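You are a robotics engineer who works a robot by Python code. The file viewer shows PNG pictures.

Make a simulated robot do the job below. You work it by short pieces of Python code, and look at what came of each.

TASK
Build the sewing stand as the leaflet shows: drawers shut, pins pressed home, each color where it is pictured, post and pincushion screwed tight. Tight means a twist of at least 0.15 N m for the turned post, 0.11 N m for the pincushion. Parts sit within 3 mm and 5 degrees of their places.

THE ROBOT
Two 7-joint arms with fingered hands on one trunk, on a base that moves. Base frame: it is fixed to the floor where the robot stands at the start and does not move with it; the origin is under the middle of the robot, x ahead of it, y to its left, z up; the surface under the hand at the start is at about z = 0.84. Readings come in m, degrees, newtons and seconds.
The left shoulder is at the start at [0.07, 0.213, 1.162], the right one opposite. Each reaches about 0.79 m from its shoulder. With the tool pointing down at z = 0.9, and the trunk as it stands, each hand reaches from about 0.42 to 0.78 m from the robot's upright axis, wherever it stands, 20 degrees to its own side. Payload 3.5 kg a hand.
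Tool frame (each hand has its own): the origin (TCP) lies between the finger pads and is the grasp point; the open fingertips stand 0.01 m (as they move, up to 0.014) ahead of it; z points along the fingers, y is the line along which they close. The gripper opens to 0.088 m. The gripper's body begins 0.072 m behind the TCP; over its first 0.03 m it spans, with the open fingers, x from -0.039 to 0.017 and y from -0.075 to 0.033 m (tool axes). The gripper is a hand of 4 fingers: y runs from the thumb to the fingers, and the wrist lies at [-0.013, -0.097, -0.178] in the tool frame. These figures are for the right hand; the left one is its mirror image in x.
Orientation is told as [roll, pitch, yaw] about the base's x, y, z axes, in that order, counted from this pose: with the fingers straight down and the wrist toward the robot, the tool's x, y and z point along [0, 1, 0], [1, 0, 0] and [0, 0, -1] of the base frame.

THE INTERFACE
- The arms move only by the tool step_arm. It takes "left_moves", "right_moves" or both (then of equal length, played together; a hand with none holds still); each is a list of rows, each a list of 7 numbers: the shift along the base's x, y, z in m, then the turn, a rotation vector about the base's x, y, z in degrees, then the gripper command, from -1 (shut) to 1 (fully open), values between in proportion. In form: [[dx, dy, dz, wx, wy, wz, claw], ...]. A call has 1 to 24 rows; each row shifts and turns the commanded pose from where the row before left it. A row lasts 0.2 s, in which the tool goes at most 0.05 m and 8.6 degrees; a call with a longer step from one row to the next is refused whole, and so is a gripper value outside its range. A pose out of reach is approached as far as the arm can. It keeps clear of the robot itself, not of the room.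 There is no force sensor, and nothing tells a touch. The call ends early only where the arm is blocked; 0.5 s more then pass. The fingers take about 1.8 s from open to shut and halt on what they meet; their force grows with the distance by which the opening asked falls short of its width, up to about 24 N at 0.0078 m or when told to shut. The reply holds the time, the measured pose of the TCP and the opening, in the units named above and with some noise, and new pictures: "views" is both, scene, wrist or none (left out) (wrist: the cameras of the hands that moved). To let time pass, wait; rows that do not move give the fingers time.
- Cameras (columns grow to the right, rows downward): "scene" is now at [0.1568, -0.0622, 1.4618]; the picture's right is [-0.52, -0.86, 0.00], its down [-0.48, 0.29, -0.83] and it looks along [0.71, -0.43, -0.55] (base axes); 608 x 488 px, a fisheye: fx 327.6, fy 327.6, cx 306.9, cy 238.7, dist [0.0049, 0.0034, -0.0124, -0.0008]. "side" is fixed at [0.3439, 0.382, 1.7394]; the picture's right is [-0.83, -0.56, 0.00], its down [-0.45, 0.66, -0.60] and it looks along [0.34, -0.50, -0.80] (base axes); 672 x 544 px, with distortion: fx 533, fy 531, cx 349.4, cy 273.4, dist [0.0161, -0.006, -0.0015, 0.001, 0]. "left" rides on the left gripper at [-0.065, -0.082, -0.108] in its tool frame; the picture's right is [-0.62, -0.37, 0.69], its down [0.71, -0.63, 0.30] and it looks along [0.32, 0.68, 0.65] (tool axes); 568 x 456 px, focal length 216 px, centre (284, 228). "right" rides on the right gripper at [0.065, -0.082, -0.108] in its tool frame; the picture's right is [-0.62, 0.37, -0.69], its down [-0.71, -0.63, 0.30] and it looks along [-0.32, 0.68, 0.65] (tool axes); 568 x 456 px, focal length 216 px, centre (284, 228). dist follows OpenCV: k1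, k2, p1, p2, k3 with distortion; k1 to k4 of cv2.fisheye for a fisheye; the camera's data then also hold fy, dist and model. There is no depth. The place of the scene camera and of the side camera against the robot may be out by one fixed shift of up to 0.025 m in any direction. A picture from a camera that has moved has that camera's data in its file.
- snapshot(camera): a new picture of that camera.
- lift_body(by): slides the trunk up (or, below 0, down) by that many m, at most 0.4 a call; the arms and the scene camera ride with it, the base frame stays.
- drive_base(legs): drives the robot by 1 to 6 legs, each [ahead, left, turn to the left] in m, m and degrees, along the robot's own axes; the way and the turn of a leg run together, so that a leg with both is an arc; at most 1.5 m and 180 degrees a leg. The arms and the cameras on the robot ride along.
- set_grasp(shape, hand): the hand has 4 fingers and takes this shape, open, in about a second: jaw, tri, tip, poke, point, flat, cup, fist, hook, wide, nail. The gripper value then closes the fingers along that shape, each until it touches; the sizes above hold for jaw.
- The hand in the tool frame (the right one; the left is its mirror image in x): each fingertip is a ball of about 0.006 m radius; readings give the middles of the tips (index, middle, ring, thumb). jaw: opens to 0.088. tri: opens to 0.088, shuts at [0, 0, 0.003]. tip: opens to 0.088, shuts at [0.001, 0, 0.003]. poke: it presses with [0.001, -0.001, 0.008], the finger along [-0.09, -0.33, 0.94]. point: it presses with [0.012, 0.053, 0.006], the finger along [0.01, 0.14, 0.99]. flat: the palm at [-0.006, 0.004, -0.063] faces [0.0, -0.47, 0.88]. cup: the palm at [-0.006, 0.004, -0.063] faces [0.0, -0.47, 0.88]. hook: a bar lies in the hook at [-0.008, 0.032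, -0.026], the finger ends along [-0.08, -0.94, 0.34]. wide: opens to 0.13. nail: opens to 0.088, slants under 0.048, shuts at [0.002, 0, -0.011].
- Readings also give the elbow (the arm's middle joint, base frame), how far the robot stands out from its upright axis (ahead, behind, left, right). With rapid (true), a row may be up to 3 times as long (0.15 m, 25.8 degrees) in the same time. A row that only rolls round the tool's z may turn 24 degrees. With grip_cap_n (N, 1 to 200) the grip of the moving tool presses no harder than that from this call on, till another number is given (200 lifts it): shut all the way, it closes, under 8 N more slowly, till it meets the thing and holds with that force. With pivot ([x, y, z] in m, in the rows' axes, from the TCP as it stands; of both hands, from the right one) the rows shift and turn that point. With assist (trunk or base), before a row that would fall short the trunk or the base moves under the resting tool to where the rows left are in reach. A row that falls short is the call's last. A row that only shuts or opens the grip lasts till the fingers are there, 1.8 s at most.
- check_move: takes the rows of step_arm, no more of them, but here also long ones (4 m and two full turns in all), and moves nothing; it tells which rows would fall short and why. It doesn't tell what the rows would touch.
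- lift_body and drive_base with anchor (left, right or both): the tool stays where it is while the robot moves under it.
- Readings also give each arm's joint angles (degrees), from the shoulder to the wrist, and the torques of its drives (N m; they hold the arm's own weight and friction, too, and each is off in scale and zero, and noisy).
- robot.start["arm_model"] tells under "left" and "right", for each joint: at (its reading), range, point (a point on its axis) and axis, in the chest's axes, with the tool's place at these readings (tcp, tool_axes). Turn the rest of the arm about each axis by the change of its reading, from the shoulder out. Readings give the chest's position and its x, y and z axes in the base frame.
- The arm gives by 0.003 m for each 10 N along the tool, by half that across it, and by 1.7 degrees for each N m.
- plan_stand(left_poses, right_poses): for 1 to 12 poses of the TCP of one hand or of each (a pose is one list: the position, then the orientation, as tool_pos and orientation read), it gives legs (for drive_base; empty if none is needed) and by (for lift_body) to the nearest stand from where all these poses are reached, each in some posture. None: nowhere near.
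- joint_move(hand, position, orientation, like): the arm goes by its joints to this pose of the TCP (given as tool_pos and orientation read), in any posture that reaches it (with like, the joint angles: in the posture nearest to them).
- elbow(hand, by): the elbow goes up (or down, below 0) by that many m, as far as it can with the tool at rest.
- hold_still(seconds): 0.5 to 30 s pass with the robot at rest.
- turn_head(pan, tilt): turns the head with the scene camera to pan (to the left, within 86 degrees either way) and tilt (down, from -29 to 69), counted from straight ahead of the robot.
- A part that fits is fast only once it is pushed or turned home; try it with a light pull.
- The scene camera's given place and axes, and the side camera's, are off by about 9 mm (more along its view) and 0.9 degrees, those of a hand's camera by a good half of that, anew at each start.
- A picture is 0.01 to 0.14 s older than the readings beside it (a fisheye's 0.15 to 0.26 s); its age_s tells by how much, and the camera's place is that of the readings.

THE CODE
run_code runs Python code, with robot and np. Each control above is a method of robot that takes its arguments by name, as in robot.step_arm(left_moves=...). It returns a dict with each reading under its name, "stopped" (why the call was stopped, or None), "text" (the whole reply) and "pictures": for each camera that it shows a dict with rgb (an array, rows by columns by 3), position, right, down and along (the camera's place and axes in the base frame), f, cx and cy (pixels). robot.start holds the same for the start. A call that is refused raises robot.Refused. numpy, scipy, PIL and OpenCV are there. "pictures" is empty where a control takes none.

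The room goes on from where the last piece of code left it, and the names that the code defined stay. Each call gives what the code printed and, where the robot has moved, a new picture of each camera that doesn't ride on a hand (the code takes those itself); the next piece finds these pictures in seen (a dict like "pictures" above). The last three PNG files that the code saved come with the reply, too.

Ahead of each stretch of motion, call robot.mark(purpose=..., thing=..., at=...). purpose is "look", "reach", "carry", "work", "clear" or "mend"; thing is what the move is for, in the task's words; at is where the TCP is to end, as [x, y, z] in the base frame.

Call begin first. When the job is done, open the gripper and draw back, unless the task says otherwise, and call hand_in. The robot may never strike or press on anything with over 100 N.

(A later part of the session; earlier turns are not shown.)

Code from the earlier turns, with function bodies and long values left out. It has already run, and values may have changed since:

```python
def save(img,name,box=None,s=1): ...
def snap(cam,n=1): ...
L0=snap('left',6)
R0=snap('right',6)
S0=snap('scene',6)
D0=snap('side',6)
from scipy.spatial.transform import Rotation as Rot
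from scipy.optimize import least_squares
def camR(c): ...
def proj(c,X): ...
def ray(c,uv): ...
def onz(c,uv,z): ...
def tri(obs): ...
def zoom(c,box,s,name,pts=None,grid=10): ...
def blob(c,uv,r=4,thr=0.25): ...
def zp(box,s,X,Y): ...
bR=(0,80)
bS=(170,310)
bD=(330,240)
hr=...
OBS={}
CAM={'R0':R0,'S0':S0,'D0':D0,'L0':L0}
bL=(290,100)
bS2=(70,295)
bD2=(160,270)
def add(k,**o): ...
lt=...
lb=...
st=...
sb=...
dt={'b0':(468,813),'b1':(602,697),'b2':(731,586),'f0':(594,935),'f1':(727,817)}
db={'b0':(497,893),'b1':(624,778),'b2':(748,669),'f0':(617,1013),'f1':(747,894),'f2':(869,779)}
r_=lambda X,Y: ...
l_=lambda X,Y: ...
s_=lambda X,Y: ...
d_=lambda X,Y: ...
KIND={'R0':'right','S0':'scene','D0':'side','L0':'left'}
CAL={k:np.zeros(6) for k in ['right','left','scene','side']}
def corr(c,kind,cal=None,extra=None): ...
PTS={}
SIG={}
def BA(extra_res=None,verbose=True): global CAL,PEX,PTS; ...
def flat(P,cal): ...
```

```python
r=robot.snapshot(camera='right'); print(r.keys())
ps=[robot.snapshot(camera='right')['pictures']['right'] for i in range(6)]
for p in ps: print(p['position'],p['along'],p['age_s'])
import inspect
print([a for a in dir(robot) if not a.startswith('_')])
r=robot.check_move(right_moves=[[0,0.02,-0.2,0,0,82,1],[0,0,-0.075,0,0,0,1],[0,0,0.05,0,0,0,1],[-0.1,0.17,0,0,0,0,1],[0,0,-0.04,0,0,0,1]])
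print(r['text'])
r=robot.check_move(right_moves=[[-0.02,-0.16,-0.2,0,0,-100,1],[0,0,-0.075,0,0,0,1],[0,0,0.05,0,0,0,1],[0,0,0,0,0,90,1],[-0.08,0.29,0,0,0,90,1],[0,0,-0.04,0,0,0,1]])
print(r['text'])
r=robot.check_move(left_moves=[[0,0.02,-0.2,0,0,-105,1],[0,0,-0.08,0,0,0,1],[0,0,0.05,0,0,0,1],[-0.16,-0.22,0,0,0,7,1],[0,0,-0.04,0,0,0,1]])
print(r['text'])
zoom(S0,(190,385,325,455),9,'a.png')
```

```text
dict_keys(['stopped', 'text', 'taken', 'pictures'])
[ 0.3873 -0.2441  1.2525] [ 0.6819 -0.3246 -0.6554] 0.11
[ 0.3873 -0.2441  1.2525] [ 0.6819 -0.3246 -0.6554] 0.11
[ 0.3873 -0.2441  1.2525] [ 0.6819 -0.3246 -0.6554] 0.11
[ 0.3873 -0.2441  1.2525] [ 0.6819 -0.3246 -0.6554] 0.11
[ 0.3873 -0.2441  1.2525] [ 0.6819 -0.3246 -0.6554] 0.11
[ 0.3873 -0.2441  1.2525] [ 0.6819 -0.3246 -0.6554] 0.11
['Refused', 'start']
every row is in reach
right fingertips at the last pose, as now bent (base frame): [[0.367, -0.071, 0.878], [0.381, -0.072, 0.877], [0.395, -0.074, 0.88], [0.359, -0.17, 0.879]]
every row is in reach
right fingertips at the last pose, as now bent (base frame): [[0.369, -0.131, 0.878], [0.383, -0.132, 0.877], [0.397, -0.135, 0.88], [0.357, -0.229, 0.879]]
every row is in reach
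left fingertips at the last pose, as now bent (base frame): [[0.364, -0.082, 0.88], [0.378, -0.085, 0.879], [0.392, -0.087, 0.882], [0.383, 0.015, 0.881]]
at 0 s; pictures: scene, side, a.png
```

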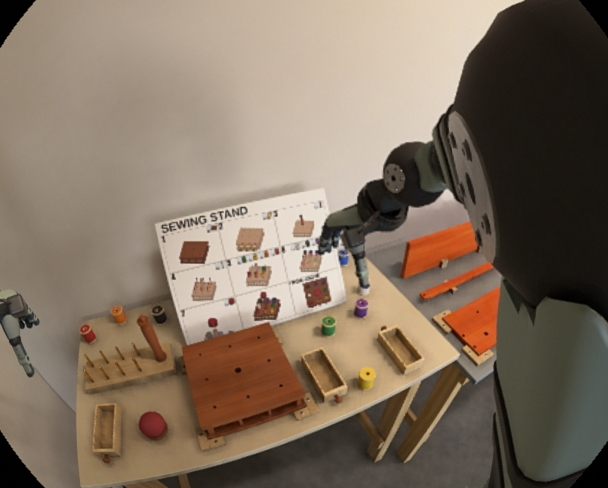

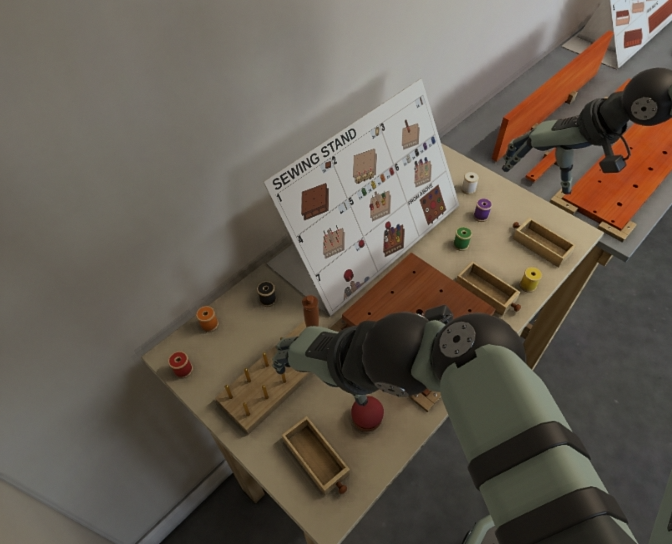

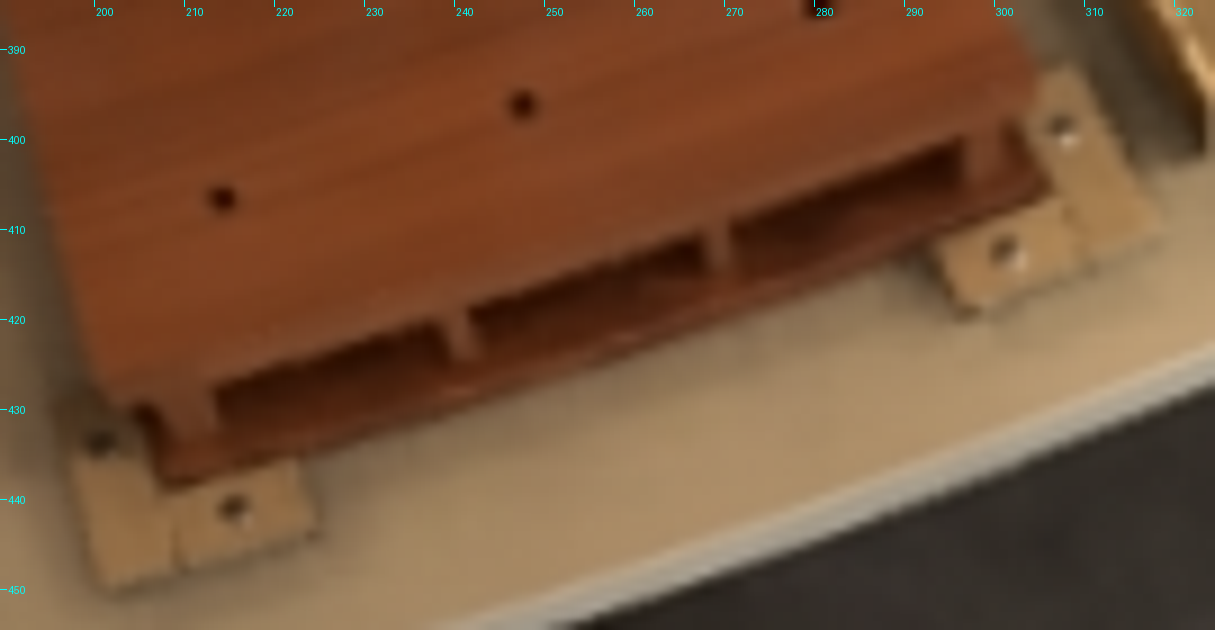

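```python
from scipy.spatial.transform import Slerp
RT0=np.array([[0,1,0],[1,0,0],[0,0,-1.]]).T
def RR(yaw=0,roll=0,pitch=0): return Rot.from_euler('xyz',[roll,pitch,yaw],degrees=True).as_matrix()@RT0
def rpy(R): return Rot.from_matrix(R@RT0.T).as_euler('xyz',degrees=True)
def rv(v): return Rot.from_rotvec(np.radians(v)).as_matrix()
def meas(r,h): o=r[h+'_orientation']; return np.array(r[h+'_tool_pos']),RR(o[2],o[0],o[1])
CMD={h:dict(p=np.array(robot.start[h+'_tool_pos']),R=RR(0),g=1.0) for h in('left','right')}
LAST=robot.start; LOG=[]
def G(gap): return float(np.clip(gap/0.044-1,-1,1))
def W(p=None,R=None,g=None,v=0.045,n=1,w=8.4): return dict(p=p,R=R,g=g,v=v,n=n,w=w)
def rows(h,wps,start=None):
    s=start or CMD[h]; p,R,g=s['p'].copy(),s['R'].copy(),s['g']; out=[]
    for w in wps:
        p1=p if w['p'] is None else np.array(w['p'],float); R1=R if w['R'] is None else w['R']; g1=g if w['g'] is None else w['g']
        d=p1-p; a=np.degrees(Rot.from_matrix(R1@R.T).as_rotvec())
        n=max(w['n'],int(np.ceil(np.linalg.norm(d)/w['v']-1e-6)),int(np.ceil(np.linalg.norm(a)/w['w']-1e-6)))
        for i in range(n): out.append([*(d/n),*(a/n),g+(g1-g)*(i+1)/n])
        p,R,g=p1,R1,g1
    return [[float(x) for x in r] for r in out]
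def adv(h,rs):
    for r in rs:
        CMD[h]['p']=CMD[h]['p']+np.array(r[:3]); CMD[h]['R']=rv(r[3:6])@CMD[h]['R']; CMD[h]['g']=r[6]
def rep(r,hs=('left','right')):
    for h in hs:
        p,R=meas(r,h); e=np.degrees(Rot.from_matrix(R@CMD[h]['R'].T).as_rotvec())
        print(h,'t',r['time'],'pos',p,'rpy',r[h+'_orientation'],'err mm',np.round((p-CMD[h]['p'])*1000,1),'deg',np.round(e,1),'gap',r[h+'_finger_gap'],'q',r[h+'_joint angles'],'tau',r[h+'_joint torques'])
    if r['stopped']: print('STOPPED',r['stopped'],'\n',r['text'][:500])
def play(L=None,Rr=None,quiet=False,**kw):
    global LAST
    rs={h:x for h,x in(('left',L),('right',Rr)) if x}
    n=max(len(x) for x in rs.values())
    for h in rs: rs[h]=rs[h]+[[0,0,0,0,0,0,rs[h][-1][6]]]*(n-len(rs[h]))
    for i in range(0,n,24):
        r=robot.step_arm(views='none',**{h+'_moves':x[i:i+24] for h,x in rs.items()},**kw)
        for h in rs: adv(h,rs[h][i:i+24])
        LAST=r; LOG.append((r,{h:dict(CMD[h]) for h in CMD}))
        if r['stopped']: rep(r,rs); raise RuntimeError('stopped: '+str(r['stopped']))
    if not quiet: rep(r,rs)
    return r
def go(left=None,right=None,**kw): return play(rows('left',left) if left else None,rows('right',right) if right else None,**kw)
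def chk(h,wps):
    r=robot.check_move(**{h+'_moves':rows(h,[dict(w,v=9,w=170,n=1) for w in wps])}); print(r['text'])
def U(yaw): a=np.radians(yaw); return np.array([np.cos(a),np.sin(a),0])
def V(yaw): return U(yaw+90)
Z=np.array([0,0,1.])
def pic(name,cam,n=3):
    CAM[name]=snap(cam,n); KIND[name]=cam; CAM[name]['read']=LAST; return CAM[name]
def cc(name): return corr(CAM[name],KIND[name],CAL,PEX.get(name))
robot.mark(purpose='reach',thing='drawers',at=[0.445,-0.285,0.868])
r=go(left=[W([0.533,0.172,1.07],RR(-52),n=7)],right=[W([0.456,-0.298,1.06],RR(41),n=7)])
pic('L1','left'); pic('R1','right')
r=go(left=[W([0.53,0.18,0.97],RR(-106),G(0.075),n=7)],right=[W([0.445,-0.285,0.96],RR(81.4),G(0.075),n=7)])
pic('L2','left'); pic('R2','right')
print(r['text'])
save(np.hstack([CAM['L1']['rgb'],CAM['R1']['rgb']]),'a.png',s=1.4)
save(np.hstack([CAM['L2']['rgb'],CAM['R2']['rgb']]),'b.png',s=1.4)
```

```text
left t 2.5 pos [0.533  0.1723 1.0705] rpy [0.2, 0.1, -52.1] err mm [0.  0.3 0.5] deg [ 0.2 -0.1 -0.1] gap 0.0878 q [142.5, 38.6, 37.1, 99.7, 25.7, -29.1, -69.1] tau [11.82, -2.43, 6.73, -2.07, -0.7, 0.08, 0.01]
right t 2.5 pos [ 0.4562 -0.2978  1.0586] rpy [0.1, 0.3, 41.0] err mm [ 0.2  0.2 -1.4] deg [-0.1  0.3 -0. ] gap 0.0878 q [151.6, 2.4, -44.1, 112.2, -60.0, -20.7, -45.7] tau [9.7, -3.74, -1.13, -3.37, -0.76, 0.19, 0.04]
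left t 4.6 pos [0.5297 0.1785 0.9716] rpy [-0.2, 0.0, -106.0] err mm [-0.3 -1.5  1.6] deg [ 0.1  0.2 -0. ] gap 0.0758 q [122.7, 26.7, 27.3, 76.4, 5.0, -63.8, -112.2] tau [13.81, -2.04, 5.67, -2.54, -0.69, -0.35, -0.02]
right t 4.6 pos [ 0.4445 -0.2861  0.9596] rpy [0.2, 0.2, 81.2] err mm [-0.5 -1.1 -0.4] deg [-0.2  0.2 -0.2] gap 0.0756 q [131.4, 11.2, -37.5, 97.7, -69.3, -32.0, -75.6] tau [11.37, -4.08, -0.59, -3.14, -0.8, 0.03, 0.06]
time: 4.6
left_tool_pos: [0.5297, 0.1785, 0.9716]
left_orientation: [-0.2, 0.0, -106.0]
left_finger_gap: 0.0758
left_shape: jaw
left_fingertips: [[-0.0055, 0.0415, 0.0046], [0.01, 0.043, 0.0036], [0.023, 0.0437, -0.0001], [0.0, -0.0419, 0.0031]]
left_joint angles: [122.7, 26.7, 27.3, 76.4, 5.0, -63.8, -112.2]
left_joint torques: [13.81, -2.04, 5.67, -2.54, -0.69, -0.35, -0.02]
left_elbow: [0.3107, 0.3337, 1.2848]
right_tool_pos: [0.4445, -0.2861, 0.9596]
right_orientation: [0.2, 0.2, 81.2]
right_finger_gap: 0.0756
right_shape: jaw
right_fingertips: [[0.0048, 0.0413, 0.0056], [-0.0092, 0.043, 0.0027], [-0.0225, 0.0441, -0.0007], [0.0004, -0.0413, 0.0022]]
right_joint angles: [131.4, 11.2, -37.5, 97.7, -69.3, -32.0, -75.6]
right_joint torques: [11.37, -4.08, -0.59, -3.14, -0.8, 0.03, 0.06]
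right_elbow: [0.2988, -0.287, 1.3319]
left joints allow a turn about the tool's z of: [130.0, -220.0]
right joints allow a turn about the tool's z of: [90.0, -120.0]
trunk travel left (down, up): [-0.725, 0.115]
robot x, y, heading: [0.0039, -0.0004, -0.3]
stands out: [0.615, 0.265, 0.406, 0.478]
chest position: [0.0035, 0.001, 1.1614]
chest axes: [[1.0, 0.0, -0.0031], [0.0, 1.0, 0.0], [0.0031, 0.0, 1.0]]
head pan, tilt: [-31.2, 33.6]
at 5 s; pictures: scene, side, a.png, b.png
```

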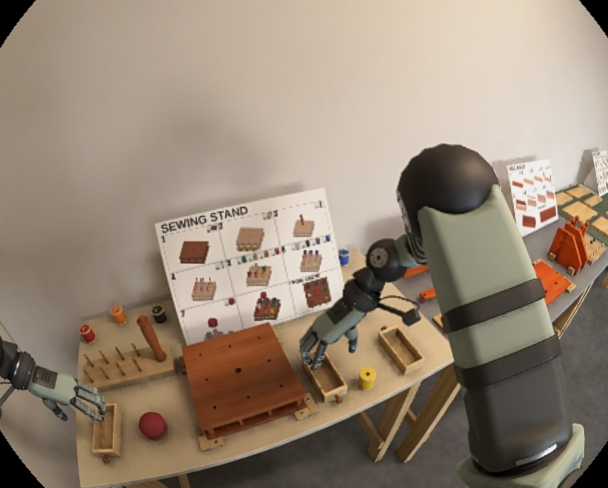

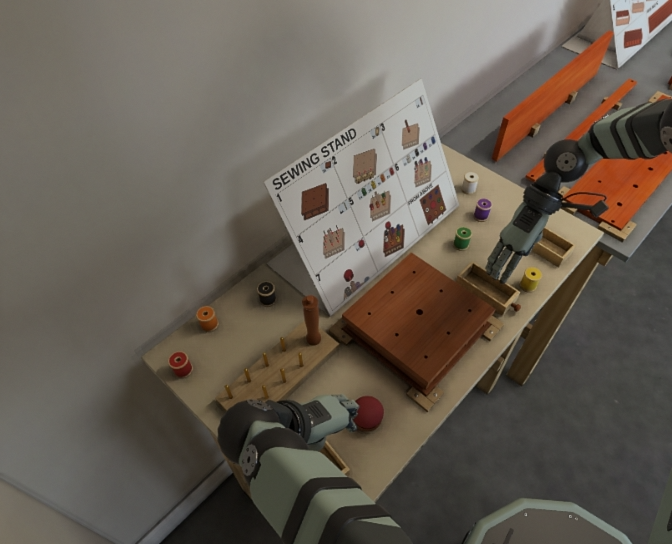

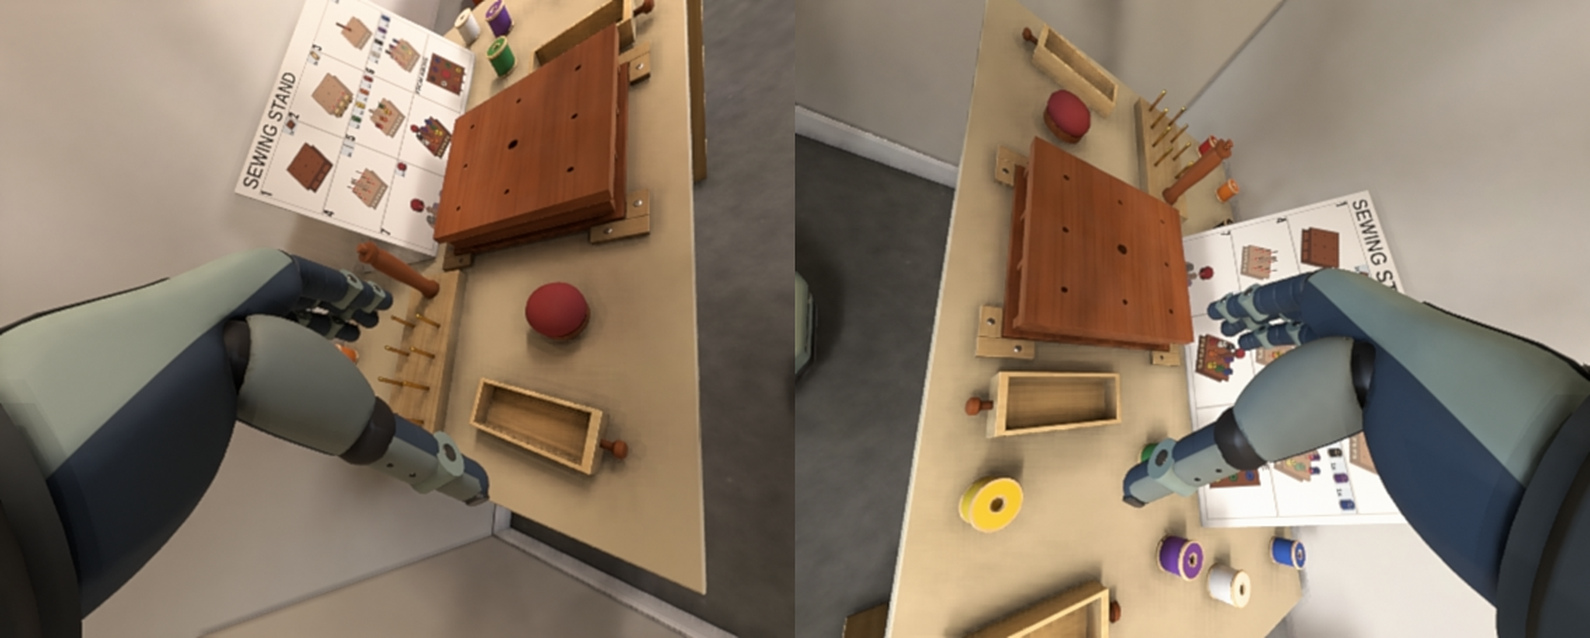

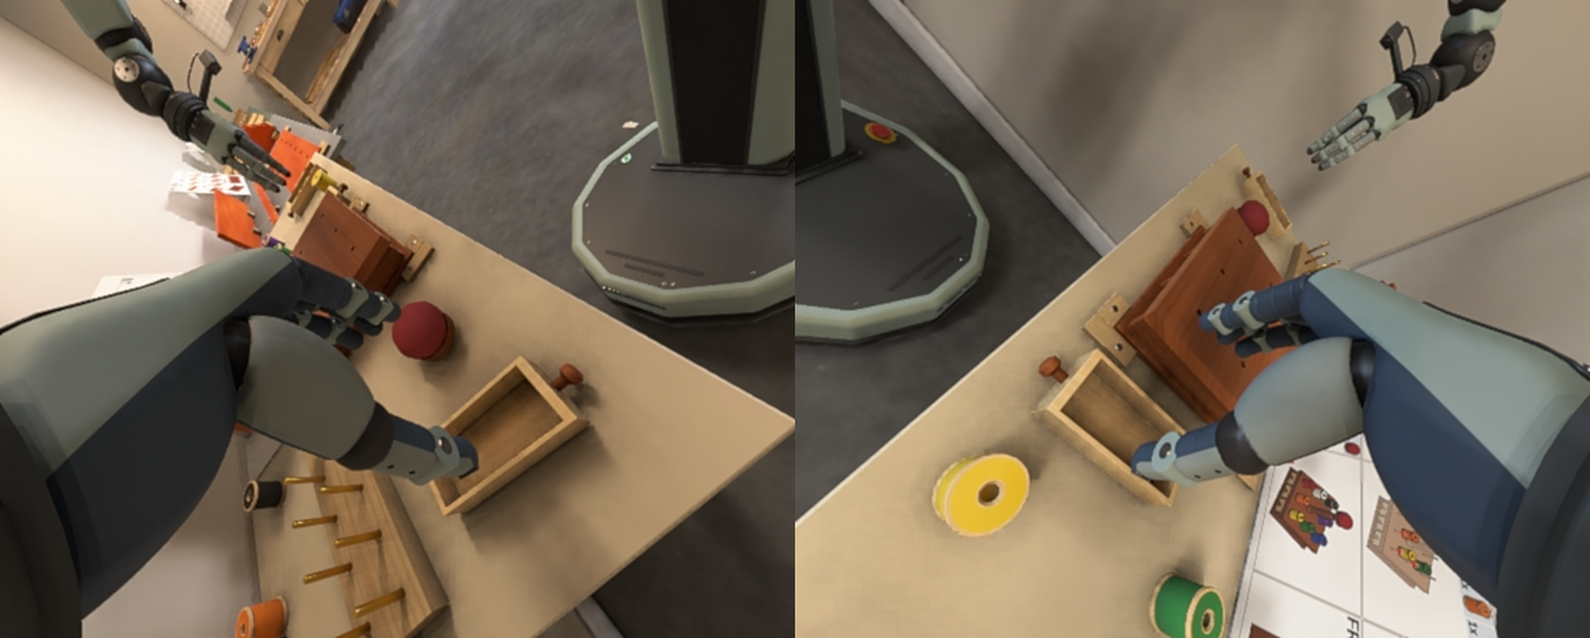

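```python
for n in ['L0','R0','L1','R1','L2','R2']:
    c=CAM[n]; rd=c.get('read',robot.start); p,R=meas(rd,KIND[n])
    print(n,R.T@(c['position']-p),R.T@c['along'],R.T@c['right'])
pic('D1','side'); pic('S1','scene')
def auto(n,keys,r=4):
    c=cc(n)
    for k in keys:
        u=proj(c,PTS[k])[0]
        if not(3<u[0]<c['rgb'].shape[1]-3 and 3<u[1]<c['rgb'].shape[0]-3): continue
        b=blob(c,u,r+(3 if k=='C' else 0)); OBS[k]=[o for o in OBS[k] if o[0]!=n]+[(n,b)]; print(n,k,np.round(b-u,1),end='; ')
    print()
def over(n,box,s,name,keys=None): 
    c=cc(n); P=np.array([PTS[k] for k in (keys or PTS)]); ok=(P-c['position'])@c['along']>0.02
    zoom(c,box,s,name,proj(c,P[ok]))
over('L1',(250,0,500,360),3.5,'a.png'); over('R1',(100,0,380,456),3,'b.png'); over('R2',(80,100,400,456),3.5,'c.png')
```

```text
L0 [-0.0658 -0.0798 -0.1082] [0.3259 0.6834 0.6532] [-0.6197 -0.3673  0.6935]
R0 [ 0.0659 -0.08   -0.1081] [-0.3246  0.6819  0.6554] [-0.6206  0.3693 -0.6916]
L1 [-0.0661 -0.08   -0.108 ] [0.3243 0.6831 0.6544] [-0.6208 -0.3684  0.6921]
R1 [ 0.064  -0.082  -0.1069] [-0.3254  0.6839  0.653 ] [-0.6197  0.3675 -0.6936]
L2 [-0.0642 -0.0829 -0.1082] [0.3247 0.682  0.6554] [-0.6187 -0.371   0.6926]
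R2 [ 0.0629 -0.0806 -0.1079] [-0.3247  0.6846  0.6526] [-0.62    0.3672 -0.6936]
at 5 s; pictures: a.png, b.png, c.png
```

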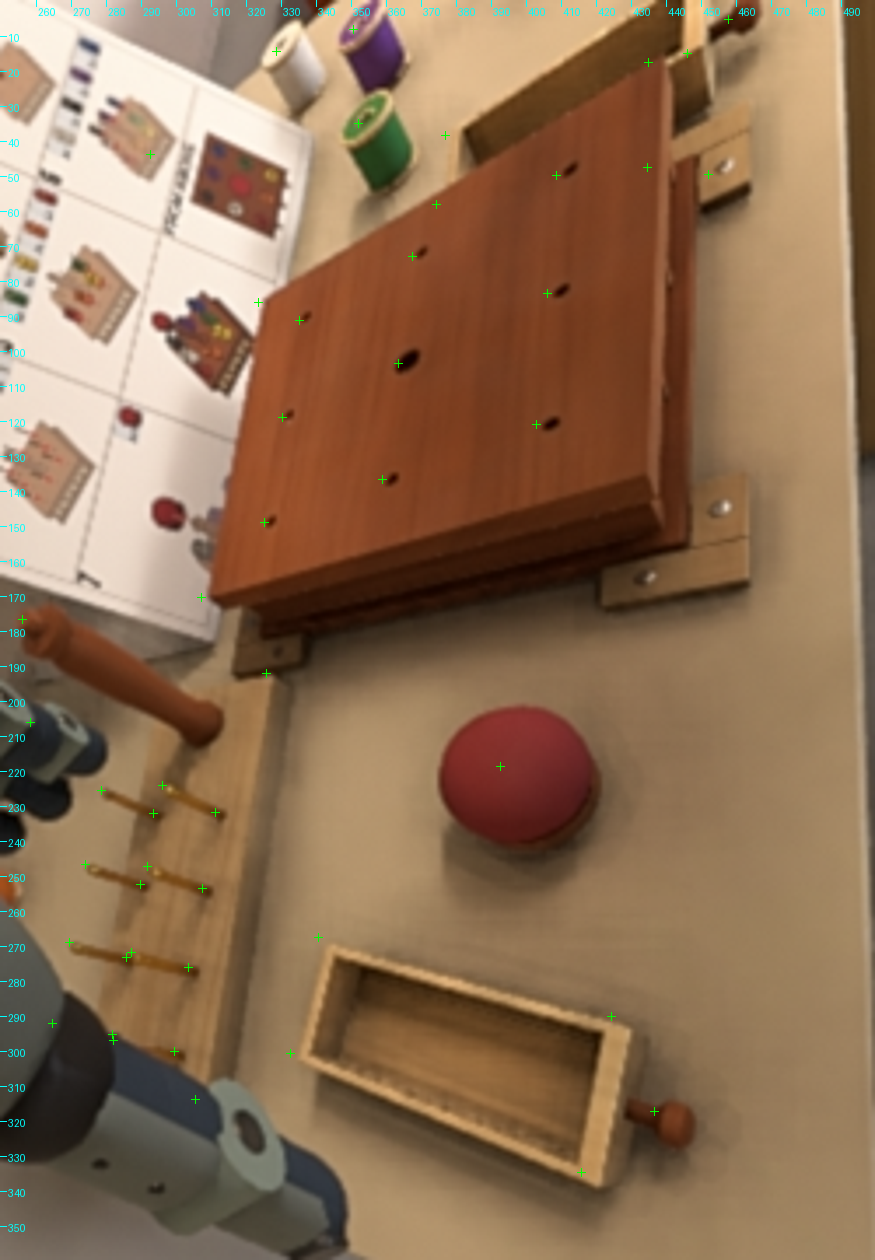

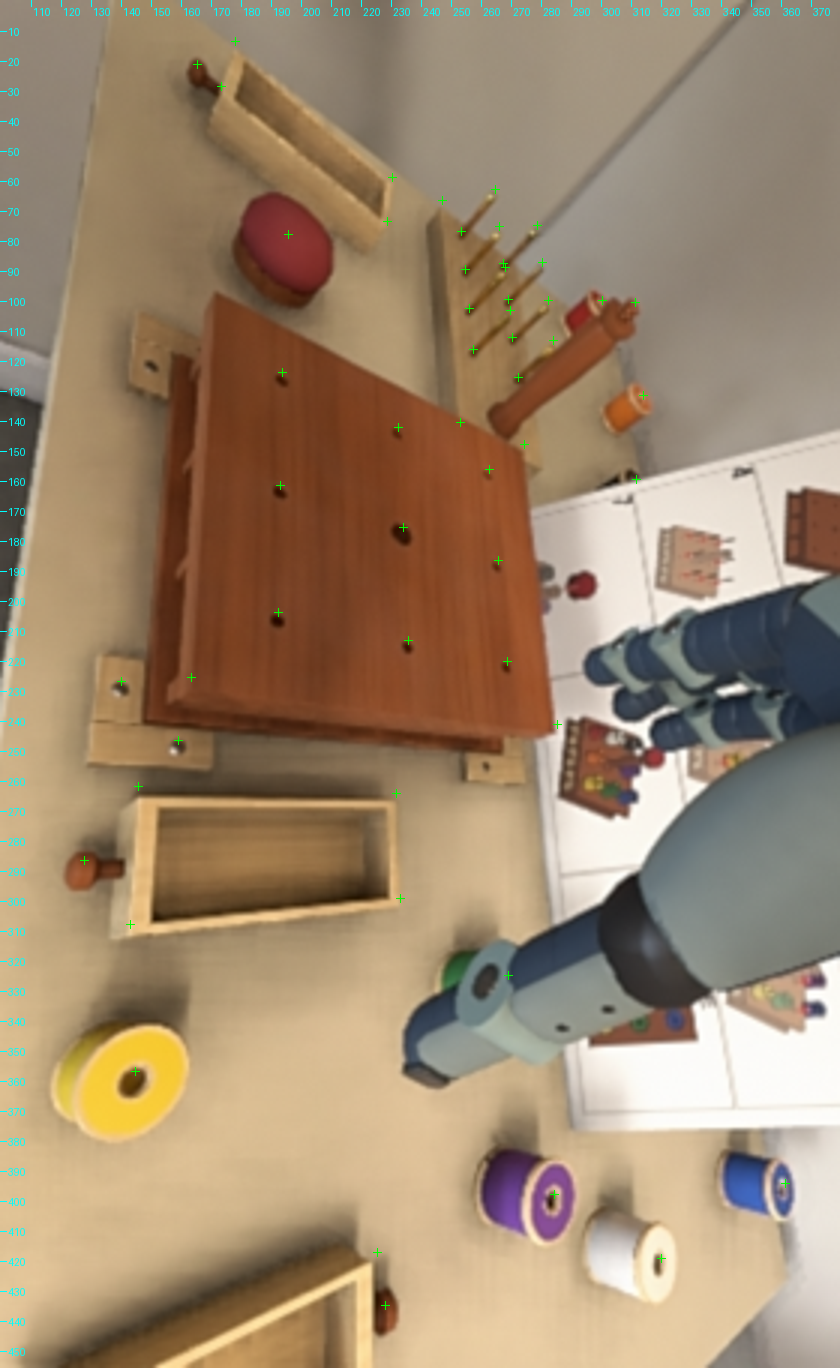

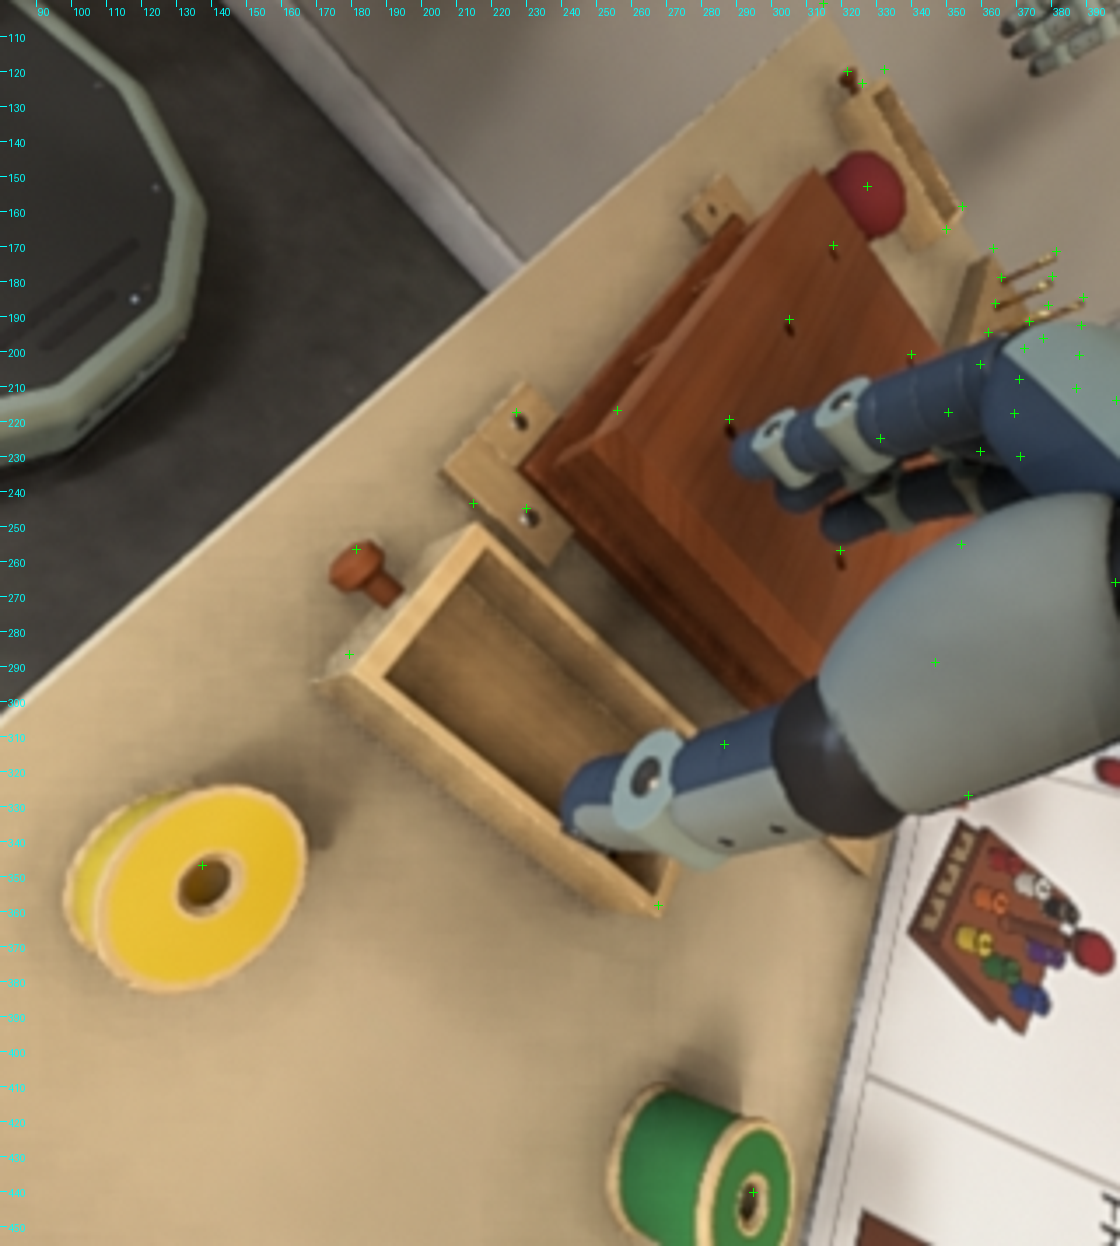

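```python
CO={'left':np.array([-.065,-.082,-.108]),'right':np.array([.065,-.082,-.108])}
for n,p,y in [('L0',robot.start['left_tool_pos'],0),('L1',[0.533,0.172,1.07],-52),('L2',[0.53,0.18,0.97],-106),('R0',robot.start['right_tool_pos'],0),('R1',[0.456,-0.298,1.06],41),('R2',[0.445,-0.285,0.96],81.4)]:
    c=CAM[n]; print(n,1000*(c['position']-RR(y)@CO[KIND[n]]-np.array(p)), RR(y).T@c['along'],RR(y).T@c['right'])
auto('L1',hr,5); auto('R1',hr,5); auto('D1',hr,3)
l=lambda X,Y: zp((250,0),3.5,X,Y); a=lambda X,Y: zp((100,0),3,X,Y); b=lambda X,Y: zp((80,100),3.5,X,Y)
add('d1BR',L1=l(332,944)); add('d1BL',L1=l(299,1058)); add('d1FR',L1=l(631,1028)); add('d1FL',L1=l(601,1188)); add('d1knob',L1=l(677,1125))
add('scrFR1',L1=l(724,167),R1=a(120,689),R2=b(519,422)); add('scrFR2',R1=a(177,747),R2=b(529,518))
add('cabBL',L1=l(209,598)); add('cabBR',R1=a(555,733))
add('d2FL',R1=a(135,798),R2=b(477,521)); add('d2FR',R1=a(128,935),R2=b(352,674)); add('d2BL',R1=a(396,800)); add('d2BR',R1=a(399,906),R2=b(660,916)); add('d2knob',R1=a(82,871),R2=b(357,567))
add('yellow',R1=a(132,1080),R2=b(204,882)); add('purple',R1=a(552,1201)); add('white',R1=a(659,1265)); add('blue',R1=a(783,1191)); add('green',R2=b(749,1203))
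for k,xy in [('FL',(834,253)),('FM',(790,328)),('MR',(841,563))]: add(k,R2=blob(CAM['R2'],b(*xy),3))
BA(flat)
over('L2',(150,60,500,456),3.2,'a.png')
```

```text
L0 [ 2.4 -0.8  0.3] [0.3259 0.6823 0.6544] [-0.6197 -0.3685  0.6929]
L1 [ 0.2049 -2.1989  0.4   ] [0.3254 0.6825 0.6545] [-0.6177 -0.3707  0.6936]
L2 [ 1.0797 -0.9399  2.    ] [0.3224 0.682  0.6565] [-0.6211 -0.371   0.6904]
R0 [2.  0.9 0.1] [-0.3246  0.6819  0.6554] [-0.6206  0.3693 -0.6916]
R1 [ 1.43   -0.3593 -2.    ] [-0.3243  0.6805  0.6571] [-0.6209  0.3711 -0.6906]
R2 [1.9311 0.5582 0.    ] [-0.3248  0.6812  0.6561] [-0.6237  0.3674 -0.6901]
L1 BL [ 1.9 -0.2]; L1 BM [ 1.9 -0.7]; L1 BR [ 1.8 -1. ]; L1 ML [ 3.  -0.1]; L1 C [ 2.8 -0.7]; L1 MR [ 2.6 -1.2]; L1 FL [ 4.3 -0.2]; L1 FM [ 4.2 -0.9]; L1 FR [ 4.  -1.6]; 
R1 BL [-0.5  2.1]; R1 BM [-0.6  2.1]; R1 BR [-0.6  2.1]; R1 ML [-0.6  2.3]; R1 C [-0.7  2.3]; R1 MR [-0.5  2.5]; R1 FL [-0.4  2.7]; R1 FM [-0.5  2.5]; R1 FR [-0.5  2.8]; 
D1 BL [0.  0.1]; D1 BM [-0.   0.1]; D1 BR [ 0. -0.]; D1 ML [-0.1  0.1]; D1 C [-0.2  0. ]; D1 MR [ 0. -0.]; D1 FL [-0.1  0.2]; D1 FM [-0.1  0.3]; D1 FR [-0.1  0. ]; 
BL [ 0.6252 -0.0776  0.9046] R0:0.1 S0:0.3 D0:0.1 L0:0.2 L1:0.3 R1:0.0 D1:0.1
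BM [ 0.6156 -0.1431  0.9046] R0:0.1 S0:0.2 D0:0.1 L1:0.3 R1:0.0 D1:0.1
BR [ 0.6059 -0.2079  0.9046] R0:0.1 S0:0.2 D0:0.0 L1:0.2 R1:0.0 D1:0.1
ML [ 0.5598 -0.0684  0.9046] R0:0.0 S0:0.1 L1:0.1 R1:0.1 D1:0.1
C [ 0.5502 -0.1334  0.9046] R0:0.0 S0:0.1 L1:0.1 R1:0.1 D1:0.1
MR [ 0.5408 -0.1986  0.9045] R0:0.1 S0:0.2 D0:0.1 L1:0.1 R1:0.0 D1:0.1 R2:0.2
FL [ 0.4946 -0.0589  0.9046] R0:0.1 S0:0.1 L1:0.1 R1:0.1 D1:0.1 R2:0.1
FM [ 0.4851 -0.1241  0.9046] R0:0.1 S0:0.1 L1:0.1 R1:0.0 D1:0.1 R2:0.2
FR [ 0.4757 -0.1893  0.9045] R0:0.1 S0:0.1 D0:0.1 L1:0.1 R1:0.1 D1:0.0
black [ 0.8292 -0.0213  0.8862] L0:0.2 S0:0.2 D0:0.3
orange [0.8851 0.088  0.8861] L0:0.1 S0:0.3 D0:0.1
red [0.8568 0.1868 0.8861] L0:0.2 S0:0.2 D0:0.1
rackFL [0.6798 0.2109 0.8667] L0:0.4 S0:0.6 D0:0.5
rackFR [ 0.6465 -0.0114  0.8666] L0:0.3 S0:0.5
posttop [0.6925 0.0069 0.9994] L0:0.3 S0:0.5 D0:0.1
tb0 [0.7395 0.182  0.9114] L0:0.2 S0:0.1 D0:0.1
ub0 [0.7402 0.1829 0.8666] L0:0.3 S0:0.1 D0:0.2
tb1 [0.7337 0.1406 0.9114] L0:0.2 S0:0.2 D0:0.0
ub1 [0.7345 0.1413 0.8665] L0:0.2 S0:0.1 D0:0.1
tb2 [0.7275 0.0993 0.9114] L0:0.2 S0:0.2 D0:0.1
ub2 [0.7285 0.0998 0.8665] L0:0.0 S0:0.2 D0:0.1
tb3 [0.7209 0.058  0.9114] L0:0.1 S0:0.2
ub3 [0.7229 0.0577 0.8666] L0:0.1 S0:0.2
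tf0 [0.6947 0.1883 0.9115] L0:0.1 S0:0.1 D0:0.1
uf0 [0.695  0.1894 0.8665] L0:0.1 S0:0.2 D0:0.2
tf1 [0.6882 0.1474 0.9114] L0:0.2 S0:0.1 D0:0.2
uf1 [0.6891 0.1476 0.8665] L0:0.3 S0:0.2 D0:0.2
tf2 [0.6824 0.1056 0.9114] L0:0.1 S0:0.2
uf2 [0.683  0.1062 0.8665] L0:0.3 S0:0.1 D0:0.3
tf3 [0.6764 0.0641 0.9115] L0:0.1 S0:0.2
uf3 [0.6769 0.0645 0.8665] L0:0.1 S0:0.2
green [ 0.5772 -0.372   0.886 ] R0:0.1 S0:0.3 D0:0.3 R2:0.3
purple [ 0.5798 -0.4733  0.8861] R0:0.1 S0:0.4 D0:0.0 R1:0.1
white [ 0.6426 -0.5358  0.8862] R0:0.3 D0:0.2 R1:0.1
yellow [ 0.4138 -0.3522  0.8862] R0:0.4 S0:0.4 D0:0.4 R1:0.4 R2:0.3
blue [ 0.7748 -0.5669  0.8861] R0:0.4 S0:0.1 R1:0.2
d2BL [ 0.5383 -0.2709  0.8746] R0:0.2 S0:0.5 D0:0.3 R1:0.3
d2BR [ 0.5303 -0.3214  0.8749] R0:0.2 S0:0.1 D0:0.6 R1:0.3 R2:0.3
d2FL [ 0.4249 -0.255   0.8745] R0:0.7 S0:0.4 D0:0.8 R1:0.8 R2:0.9
d2FR [ 0.4188 -0.3055  0.8745] R0:0.4 S0:0.5 D0:0.3 R1:0.4 R2:0.5
d2knob [ 0.4085 -0.2786  0.8606] R0:0.3 S0:0.3 D0:0.0 R1:0.2 R2:0.1
d3nearL [ 0.38   -0.4334  0.8745] R0:0.5 S0:0.4 D0:0.7
d3nearR [ 0.3716 -0.4834  0.8746] R0:0.3 S0:0.1 D0:0.4
d3farL [ 0.4937 -0.4528  0.8746] S0:0.3 D0:0.3
d3farR [ 0.4827 -0.5026  0.8747] S0:0.3 D0:0.3
d3knob [ 0.5006 -0.4794  0.8617] S0:0.0 D0:0.0
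tabFR [ 0.3338 -0.5846  0.8444] S0:0.1 D0:0.1
d1BL [0.6229 0.1865 0.8748] L0:0.8 S0:0.4 D0:0.2 L1:0.7
d1BR [0.6088 0.1372 0.8746] L0:0.2 S0:0.1 D0:0.3 L1:0.6
d1FL [0.5131 0.2182 0.8746] L0:0.4 S0:0.1 D0:0.2 L1:0.3
d1FR [0.4995 0.1685 0.8745] L0:0.4 S0:0.5 D0:0.2 L1:0.2
d1knob [0.4931 0.1971 0.8606] L0:0.2 S0:0.2 D0:0.2 L1:0.3
tabFL [0.4595 0.282  0.8444] L0:0.0 S0:0.0
cush [0.5274 0.0729 0.8761] L0:0.5 S0:0.3 D0:0.6
cabBL [ 0.665  -0.0472  0.9045] L0:0.2 S0:0.1 D0:0.6 R0:0.6 L1:0.3
cabBR [ 0.6351 -0.2474  0.9046] S0:0.3 D0:0.3 R0:0.9 R1:0.5
cabFR [ 0.438  -0.2195  0.9046] S0:0.3 D0:0.6 R0:0.3
scrFR1 [ 0.4273 -0.2041  0.8523] R0:0.2 S0:0.1 L1:0.1 R1:0.2 R2:0.4
scrFR2 [ 0.447  -0.2315  0.8527] R0:0.3 S0:0.2 R1:0.2 R2:0.2
right [-0.9671 -1.1679 -0.0668] [ 0.2515 -0.0986 -0.5592]
left [-3.751   1.9029  5.6897] [-0.599   0.1074 -0.1206]
scene [-1.0372  2.6789  2.7428] [0.0782 0.7334 1.3173]
side [-0.4409 -2.6878 -2.1257] [-0.0874 -0.0804 -0.5778]
shift [12.4241  1.132  -4.8195] []
cost 50.382220372880695 573
at 5 s; pictures: a.png
```

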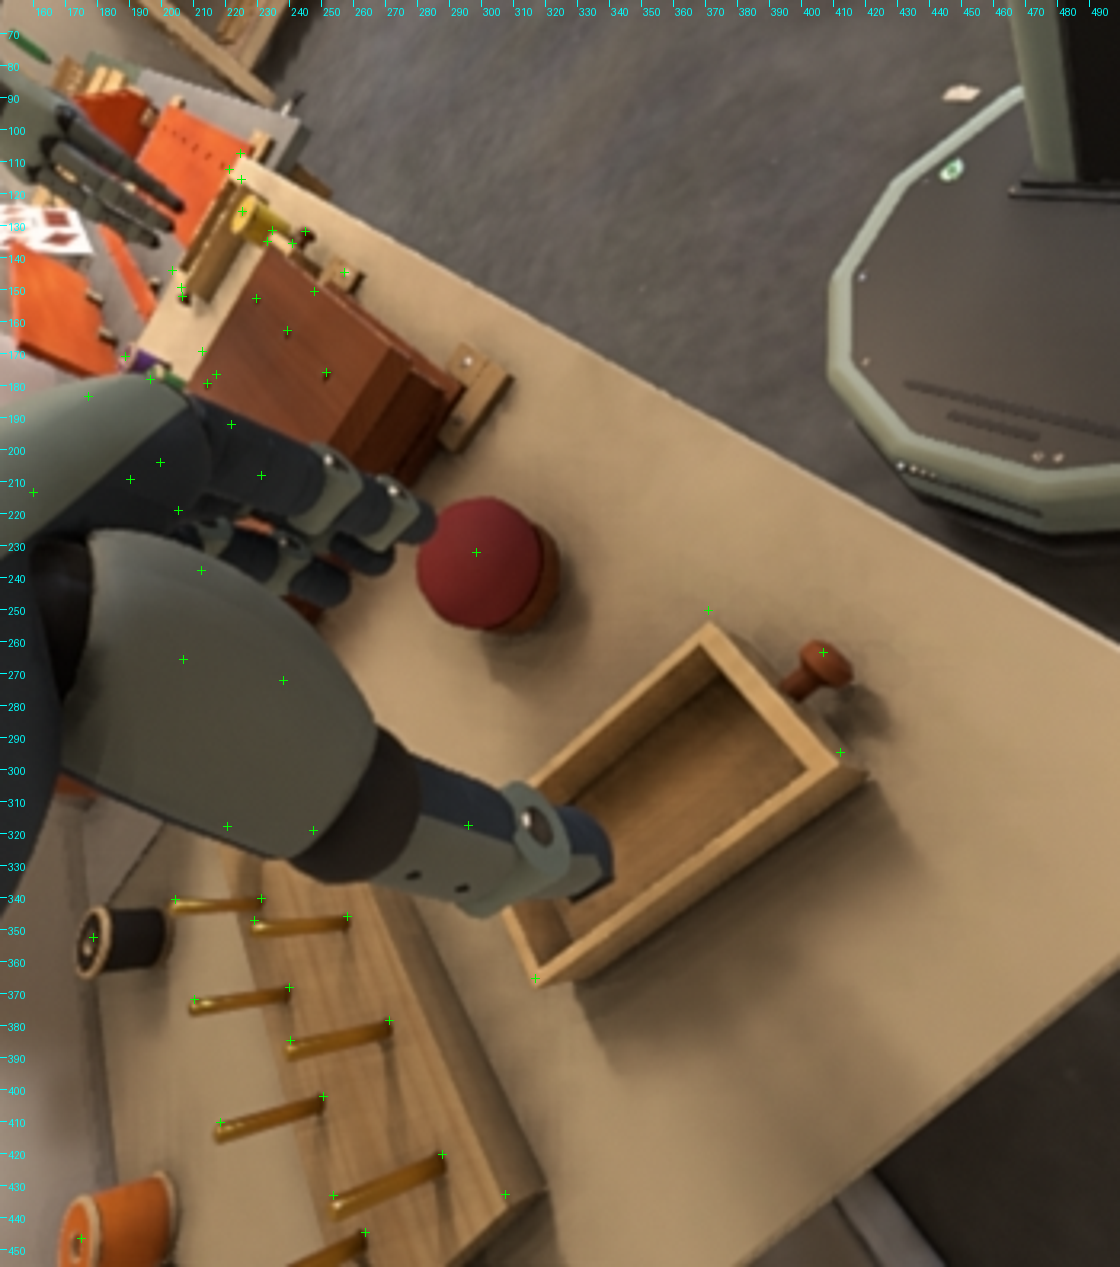

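```python
l=lambda X,Y: zp((150,60),3.2,X,Y)
add('d1FR',L2=l(710,621)); add('d1FL',L2=l(840,764)); add('d1BL',L2=l(537,988)); add('d1knob',L2=l(825,665))
add('black',L2=l(90,946)); add('orange',L2=l(79,1246)); add('tabFR',L2=l(240,158))
for k,t,u in [('b3',(176,907),(260,904)),('f3',(256,927),(348,922)),('b2',(195,1007),(289,994)),('f2',(291,1050),(389,1029)),('b1',(220,1134),(322,1105)),('f1',(335,1210),(443,1164))]:
    add('t'+k,L2=l(*t)); add('u'+k,L2=l(*u)); SIG['t'+k]=0.9; SIG['u'+k]=0.9
add('FL',L2=blob(CAM['L2'],l(327,377),2))
BA(flat,False)
for n in CAM: print(n,PEX[n][:3]*1000,np.degrees(PEX[n][3:]))
for k in list(hr)+['tabFL','d1FL','d1FR','d1BL','d1BR','d2FL','d2FR','d2BL','d2BR','d1knob','d2knob','tb3','ub3','yellow']: print(k,PTS[k],' '.join('%s:%.1f'%(a,np.linalg.norm(proj(cc(a),PTS[k])[0]-b)) for a,b in OBS[k]))
# fingertips overlay as a check on the hand cameras' mounts
for n,h,box,nm in [('L2','left',(220,190,370,370),'a.png'),('R2','right',(200,190,350,370),'b.png')]:
    rd=CAM[n]['read']; p,R=meas(rd,h); T=np.array(rd[h+'_fingertips'])@R.T+p
    zoom(CAM[n],box,6,nm,proj(cc(n),T))
```

```text
right [-1.1765 -1.0732  0.2511] [ 0.1396 -0.034  -0.4377]
left [-4.8938  1.6114  7.5956] [-0.4157  0.2431 -0.0145]
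scene [-1.5451  3.8764  2.3305] [0.0609 0.9897 1.3446]
side [-0.4774 -4.098  -2.6406] [-0.1681  0.0316 -0.4456]
shift [14.8816  2.183  -4.1564] []
cost 608.8047243302019 613
R0 [-0.0853  0.2501 -0.0408] [-0.0452 -0.0259 -0.05  ]
S0 [-0.0152  0.0349  0.0075] [0.0017 0.02   0.0229]
D0 [-0.0004  0.0001 -0.    ] [-0.0001 -0.0003  0.    ]
L0 [ 0.1056 -0.0489 -0.0857] [ 0.011   0.0648 -0.0466]
L1 [-0.1233  0.4205  0.2135] [-0.139  -0.041   0.0317]
R1 [ 0.3931 -0.3845  0.2184] [0.1214 0.1042 0.0226]
L2 [-0.0915 -0.2909 -0.0629] [ 0.0719 -0.0003  0.0125]
R2 [-0.3306  0.0736 -0.171 ] [-0.0444 -0.0722 -0.0062]
D1 [ 0.0004 -0.0002 -0.    ] [ 0.0001  0.0003 -0.    ]
S1 [-0. -0.  0.] [ 0.  0. -0.]
BL [ 0.6263 -0.0782  0.904 ] R0:0.1 S0:0.2 D0:0.1 L0:0.2 L1:0.3 R1:0.0 D1:0.1
BM [ 0.6166 -0.1437  0.904 ] R0:0.1 S0:0.3 D0:0.2 L1:0.2 R1:0.0 D1:0.1
BR [ 0.6066 -0.2085  0.904 ] R0:0.1 S0:0.2 D0:0.0 L1:0.1 R1:0.0 D1:0.0
ML [ 0.5609 -0.0688  0.904 ] R0:0.0 S0:0.1 L1:0.2 R1:0.1 D1:0.2
C [ 0.5511 -0.1339  0.904 ] R0:0.0 S0:0.1 L1:0.1 R1:0.1 D1:0.2
MR [ 0.5415 -0.199   0.9039] R0:0.1 S0:0.2 D0:0.1 L1:0.1 R1:0.0 D1:0.1 R2:0.1
FL [ 0.4956 -0.0591  0.904 ] R0:0.1 S0:0.1 L1:0.1 R1:0.1 D1:0.1 R2:0.1 L2:0.4
FM [ 0.4859 -0.1243  0.904 ] R0:0.1 S0:0.2 L1:0.0 R1:0.0 D1:0.1 R2:0.2
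FR [ 0.4764 -0.1896  0.9039] R0:0.0 S0:0.1 D0:0.1 L1:0.1 R1:0.1 D1:0.1
tabFL [0.4619 0.2822 0.843 ] L0:0.1 S0:0.1
d1FL [0.5151 0.2175 0.8742] L0:0.1 S0:0.2 D0:0.6 L1:0.4 L2:0.6
d1FR [0.5014 0.1684 0.874 ] L0:0.4 S0:0.6 D0:0.2 L1:0.0 L2:0.1
d1BL [0.6245 0.1857 0.8743] L0:0.9 S0:0.4 D0:0.5 L1:0.8 L2:0.4
d1BR [0.6106 0.1367 0.874 ] L0:0.2 S0:0.1 D0:0.5 L1:0.6
d2FL [ 0.4252 -0.2551  0.874 ] R0:0.7 S0:0.4 D0:0.7 R1:0.9 R2:0.9
d2FR [ 0.419  -0.3057  0.8739] R0:0.4 S0:0.5 D0:0.4 R1:0.4 R2:0.5
d2BL [ 0.5387 -0.2714  0.874 ] R0:0.2 S0:0.5 D0:0.3 R1:0.3
d2BR [ 0.5305 -0.322   0.8743] R0:0.2 S0:0.1 D0:0.6 R1:0.3 R2:0.3
d1knob [0.4953 0.1969 0.8596] L0:0.0 S0:0.2 D0:0.3 L1:0.4 L2:0.3
d2knob [ 0.4088 -0.2787  0.8601] R0:0.3 S0:0.3 D0:0.1 R1:0.2 R2:0.1
tb3 [0.7254 0.0553 0.9061] L0:0.8 S0:1.1 L2:1.7
ub3 [0.7261 0.0551 0.8629] L0:0.6 S0:1.0 L2:1.4
yellow [ 0.4139 -0.3523  0.8855] R0:0.4 S0:0.4 D0:0.4 R1:0.4 R2:0.3
at 5 s; pictures: a.png, b.png
```

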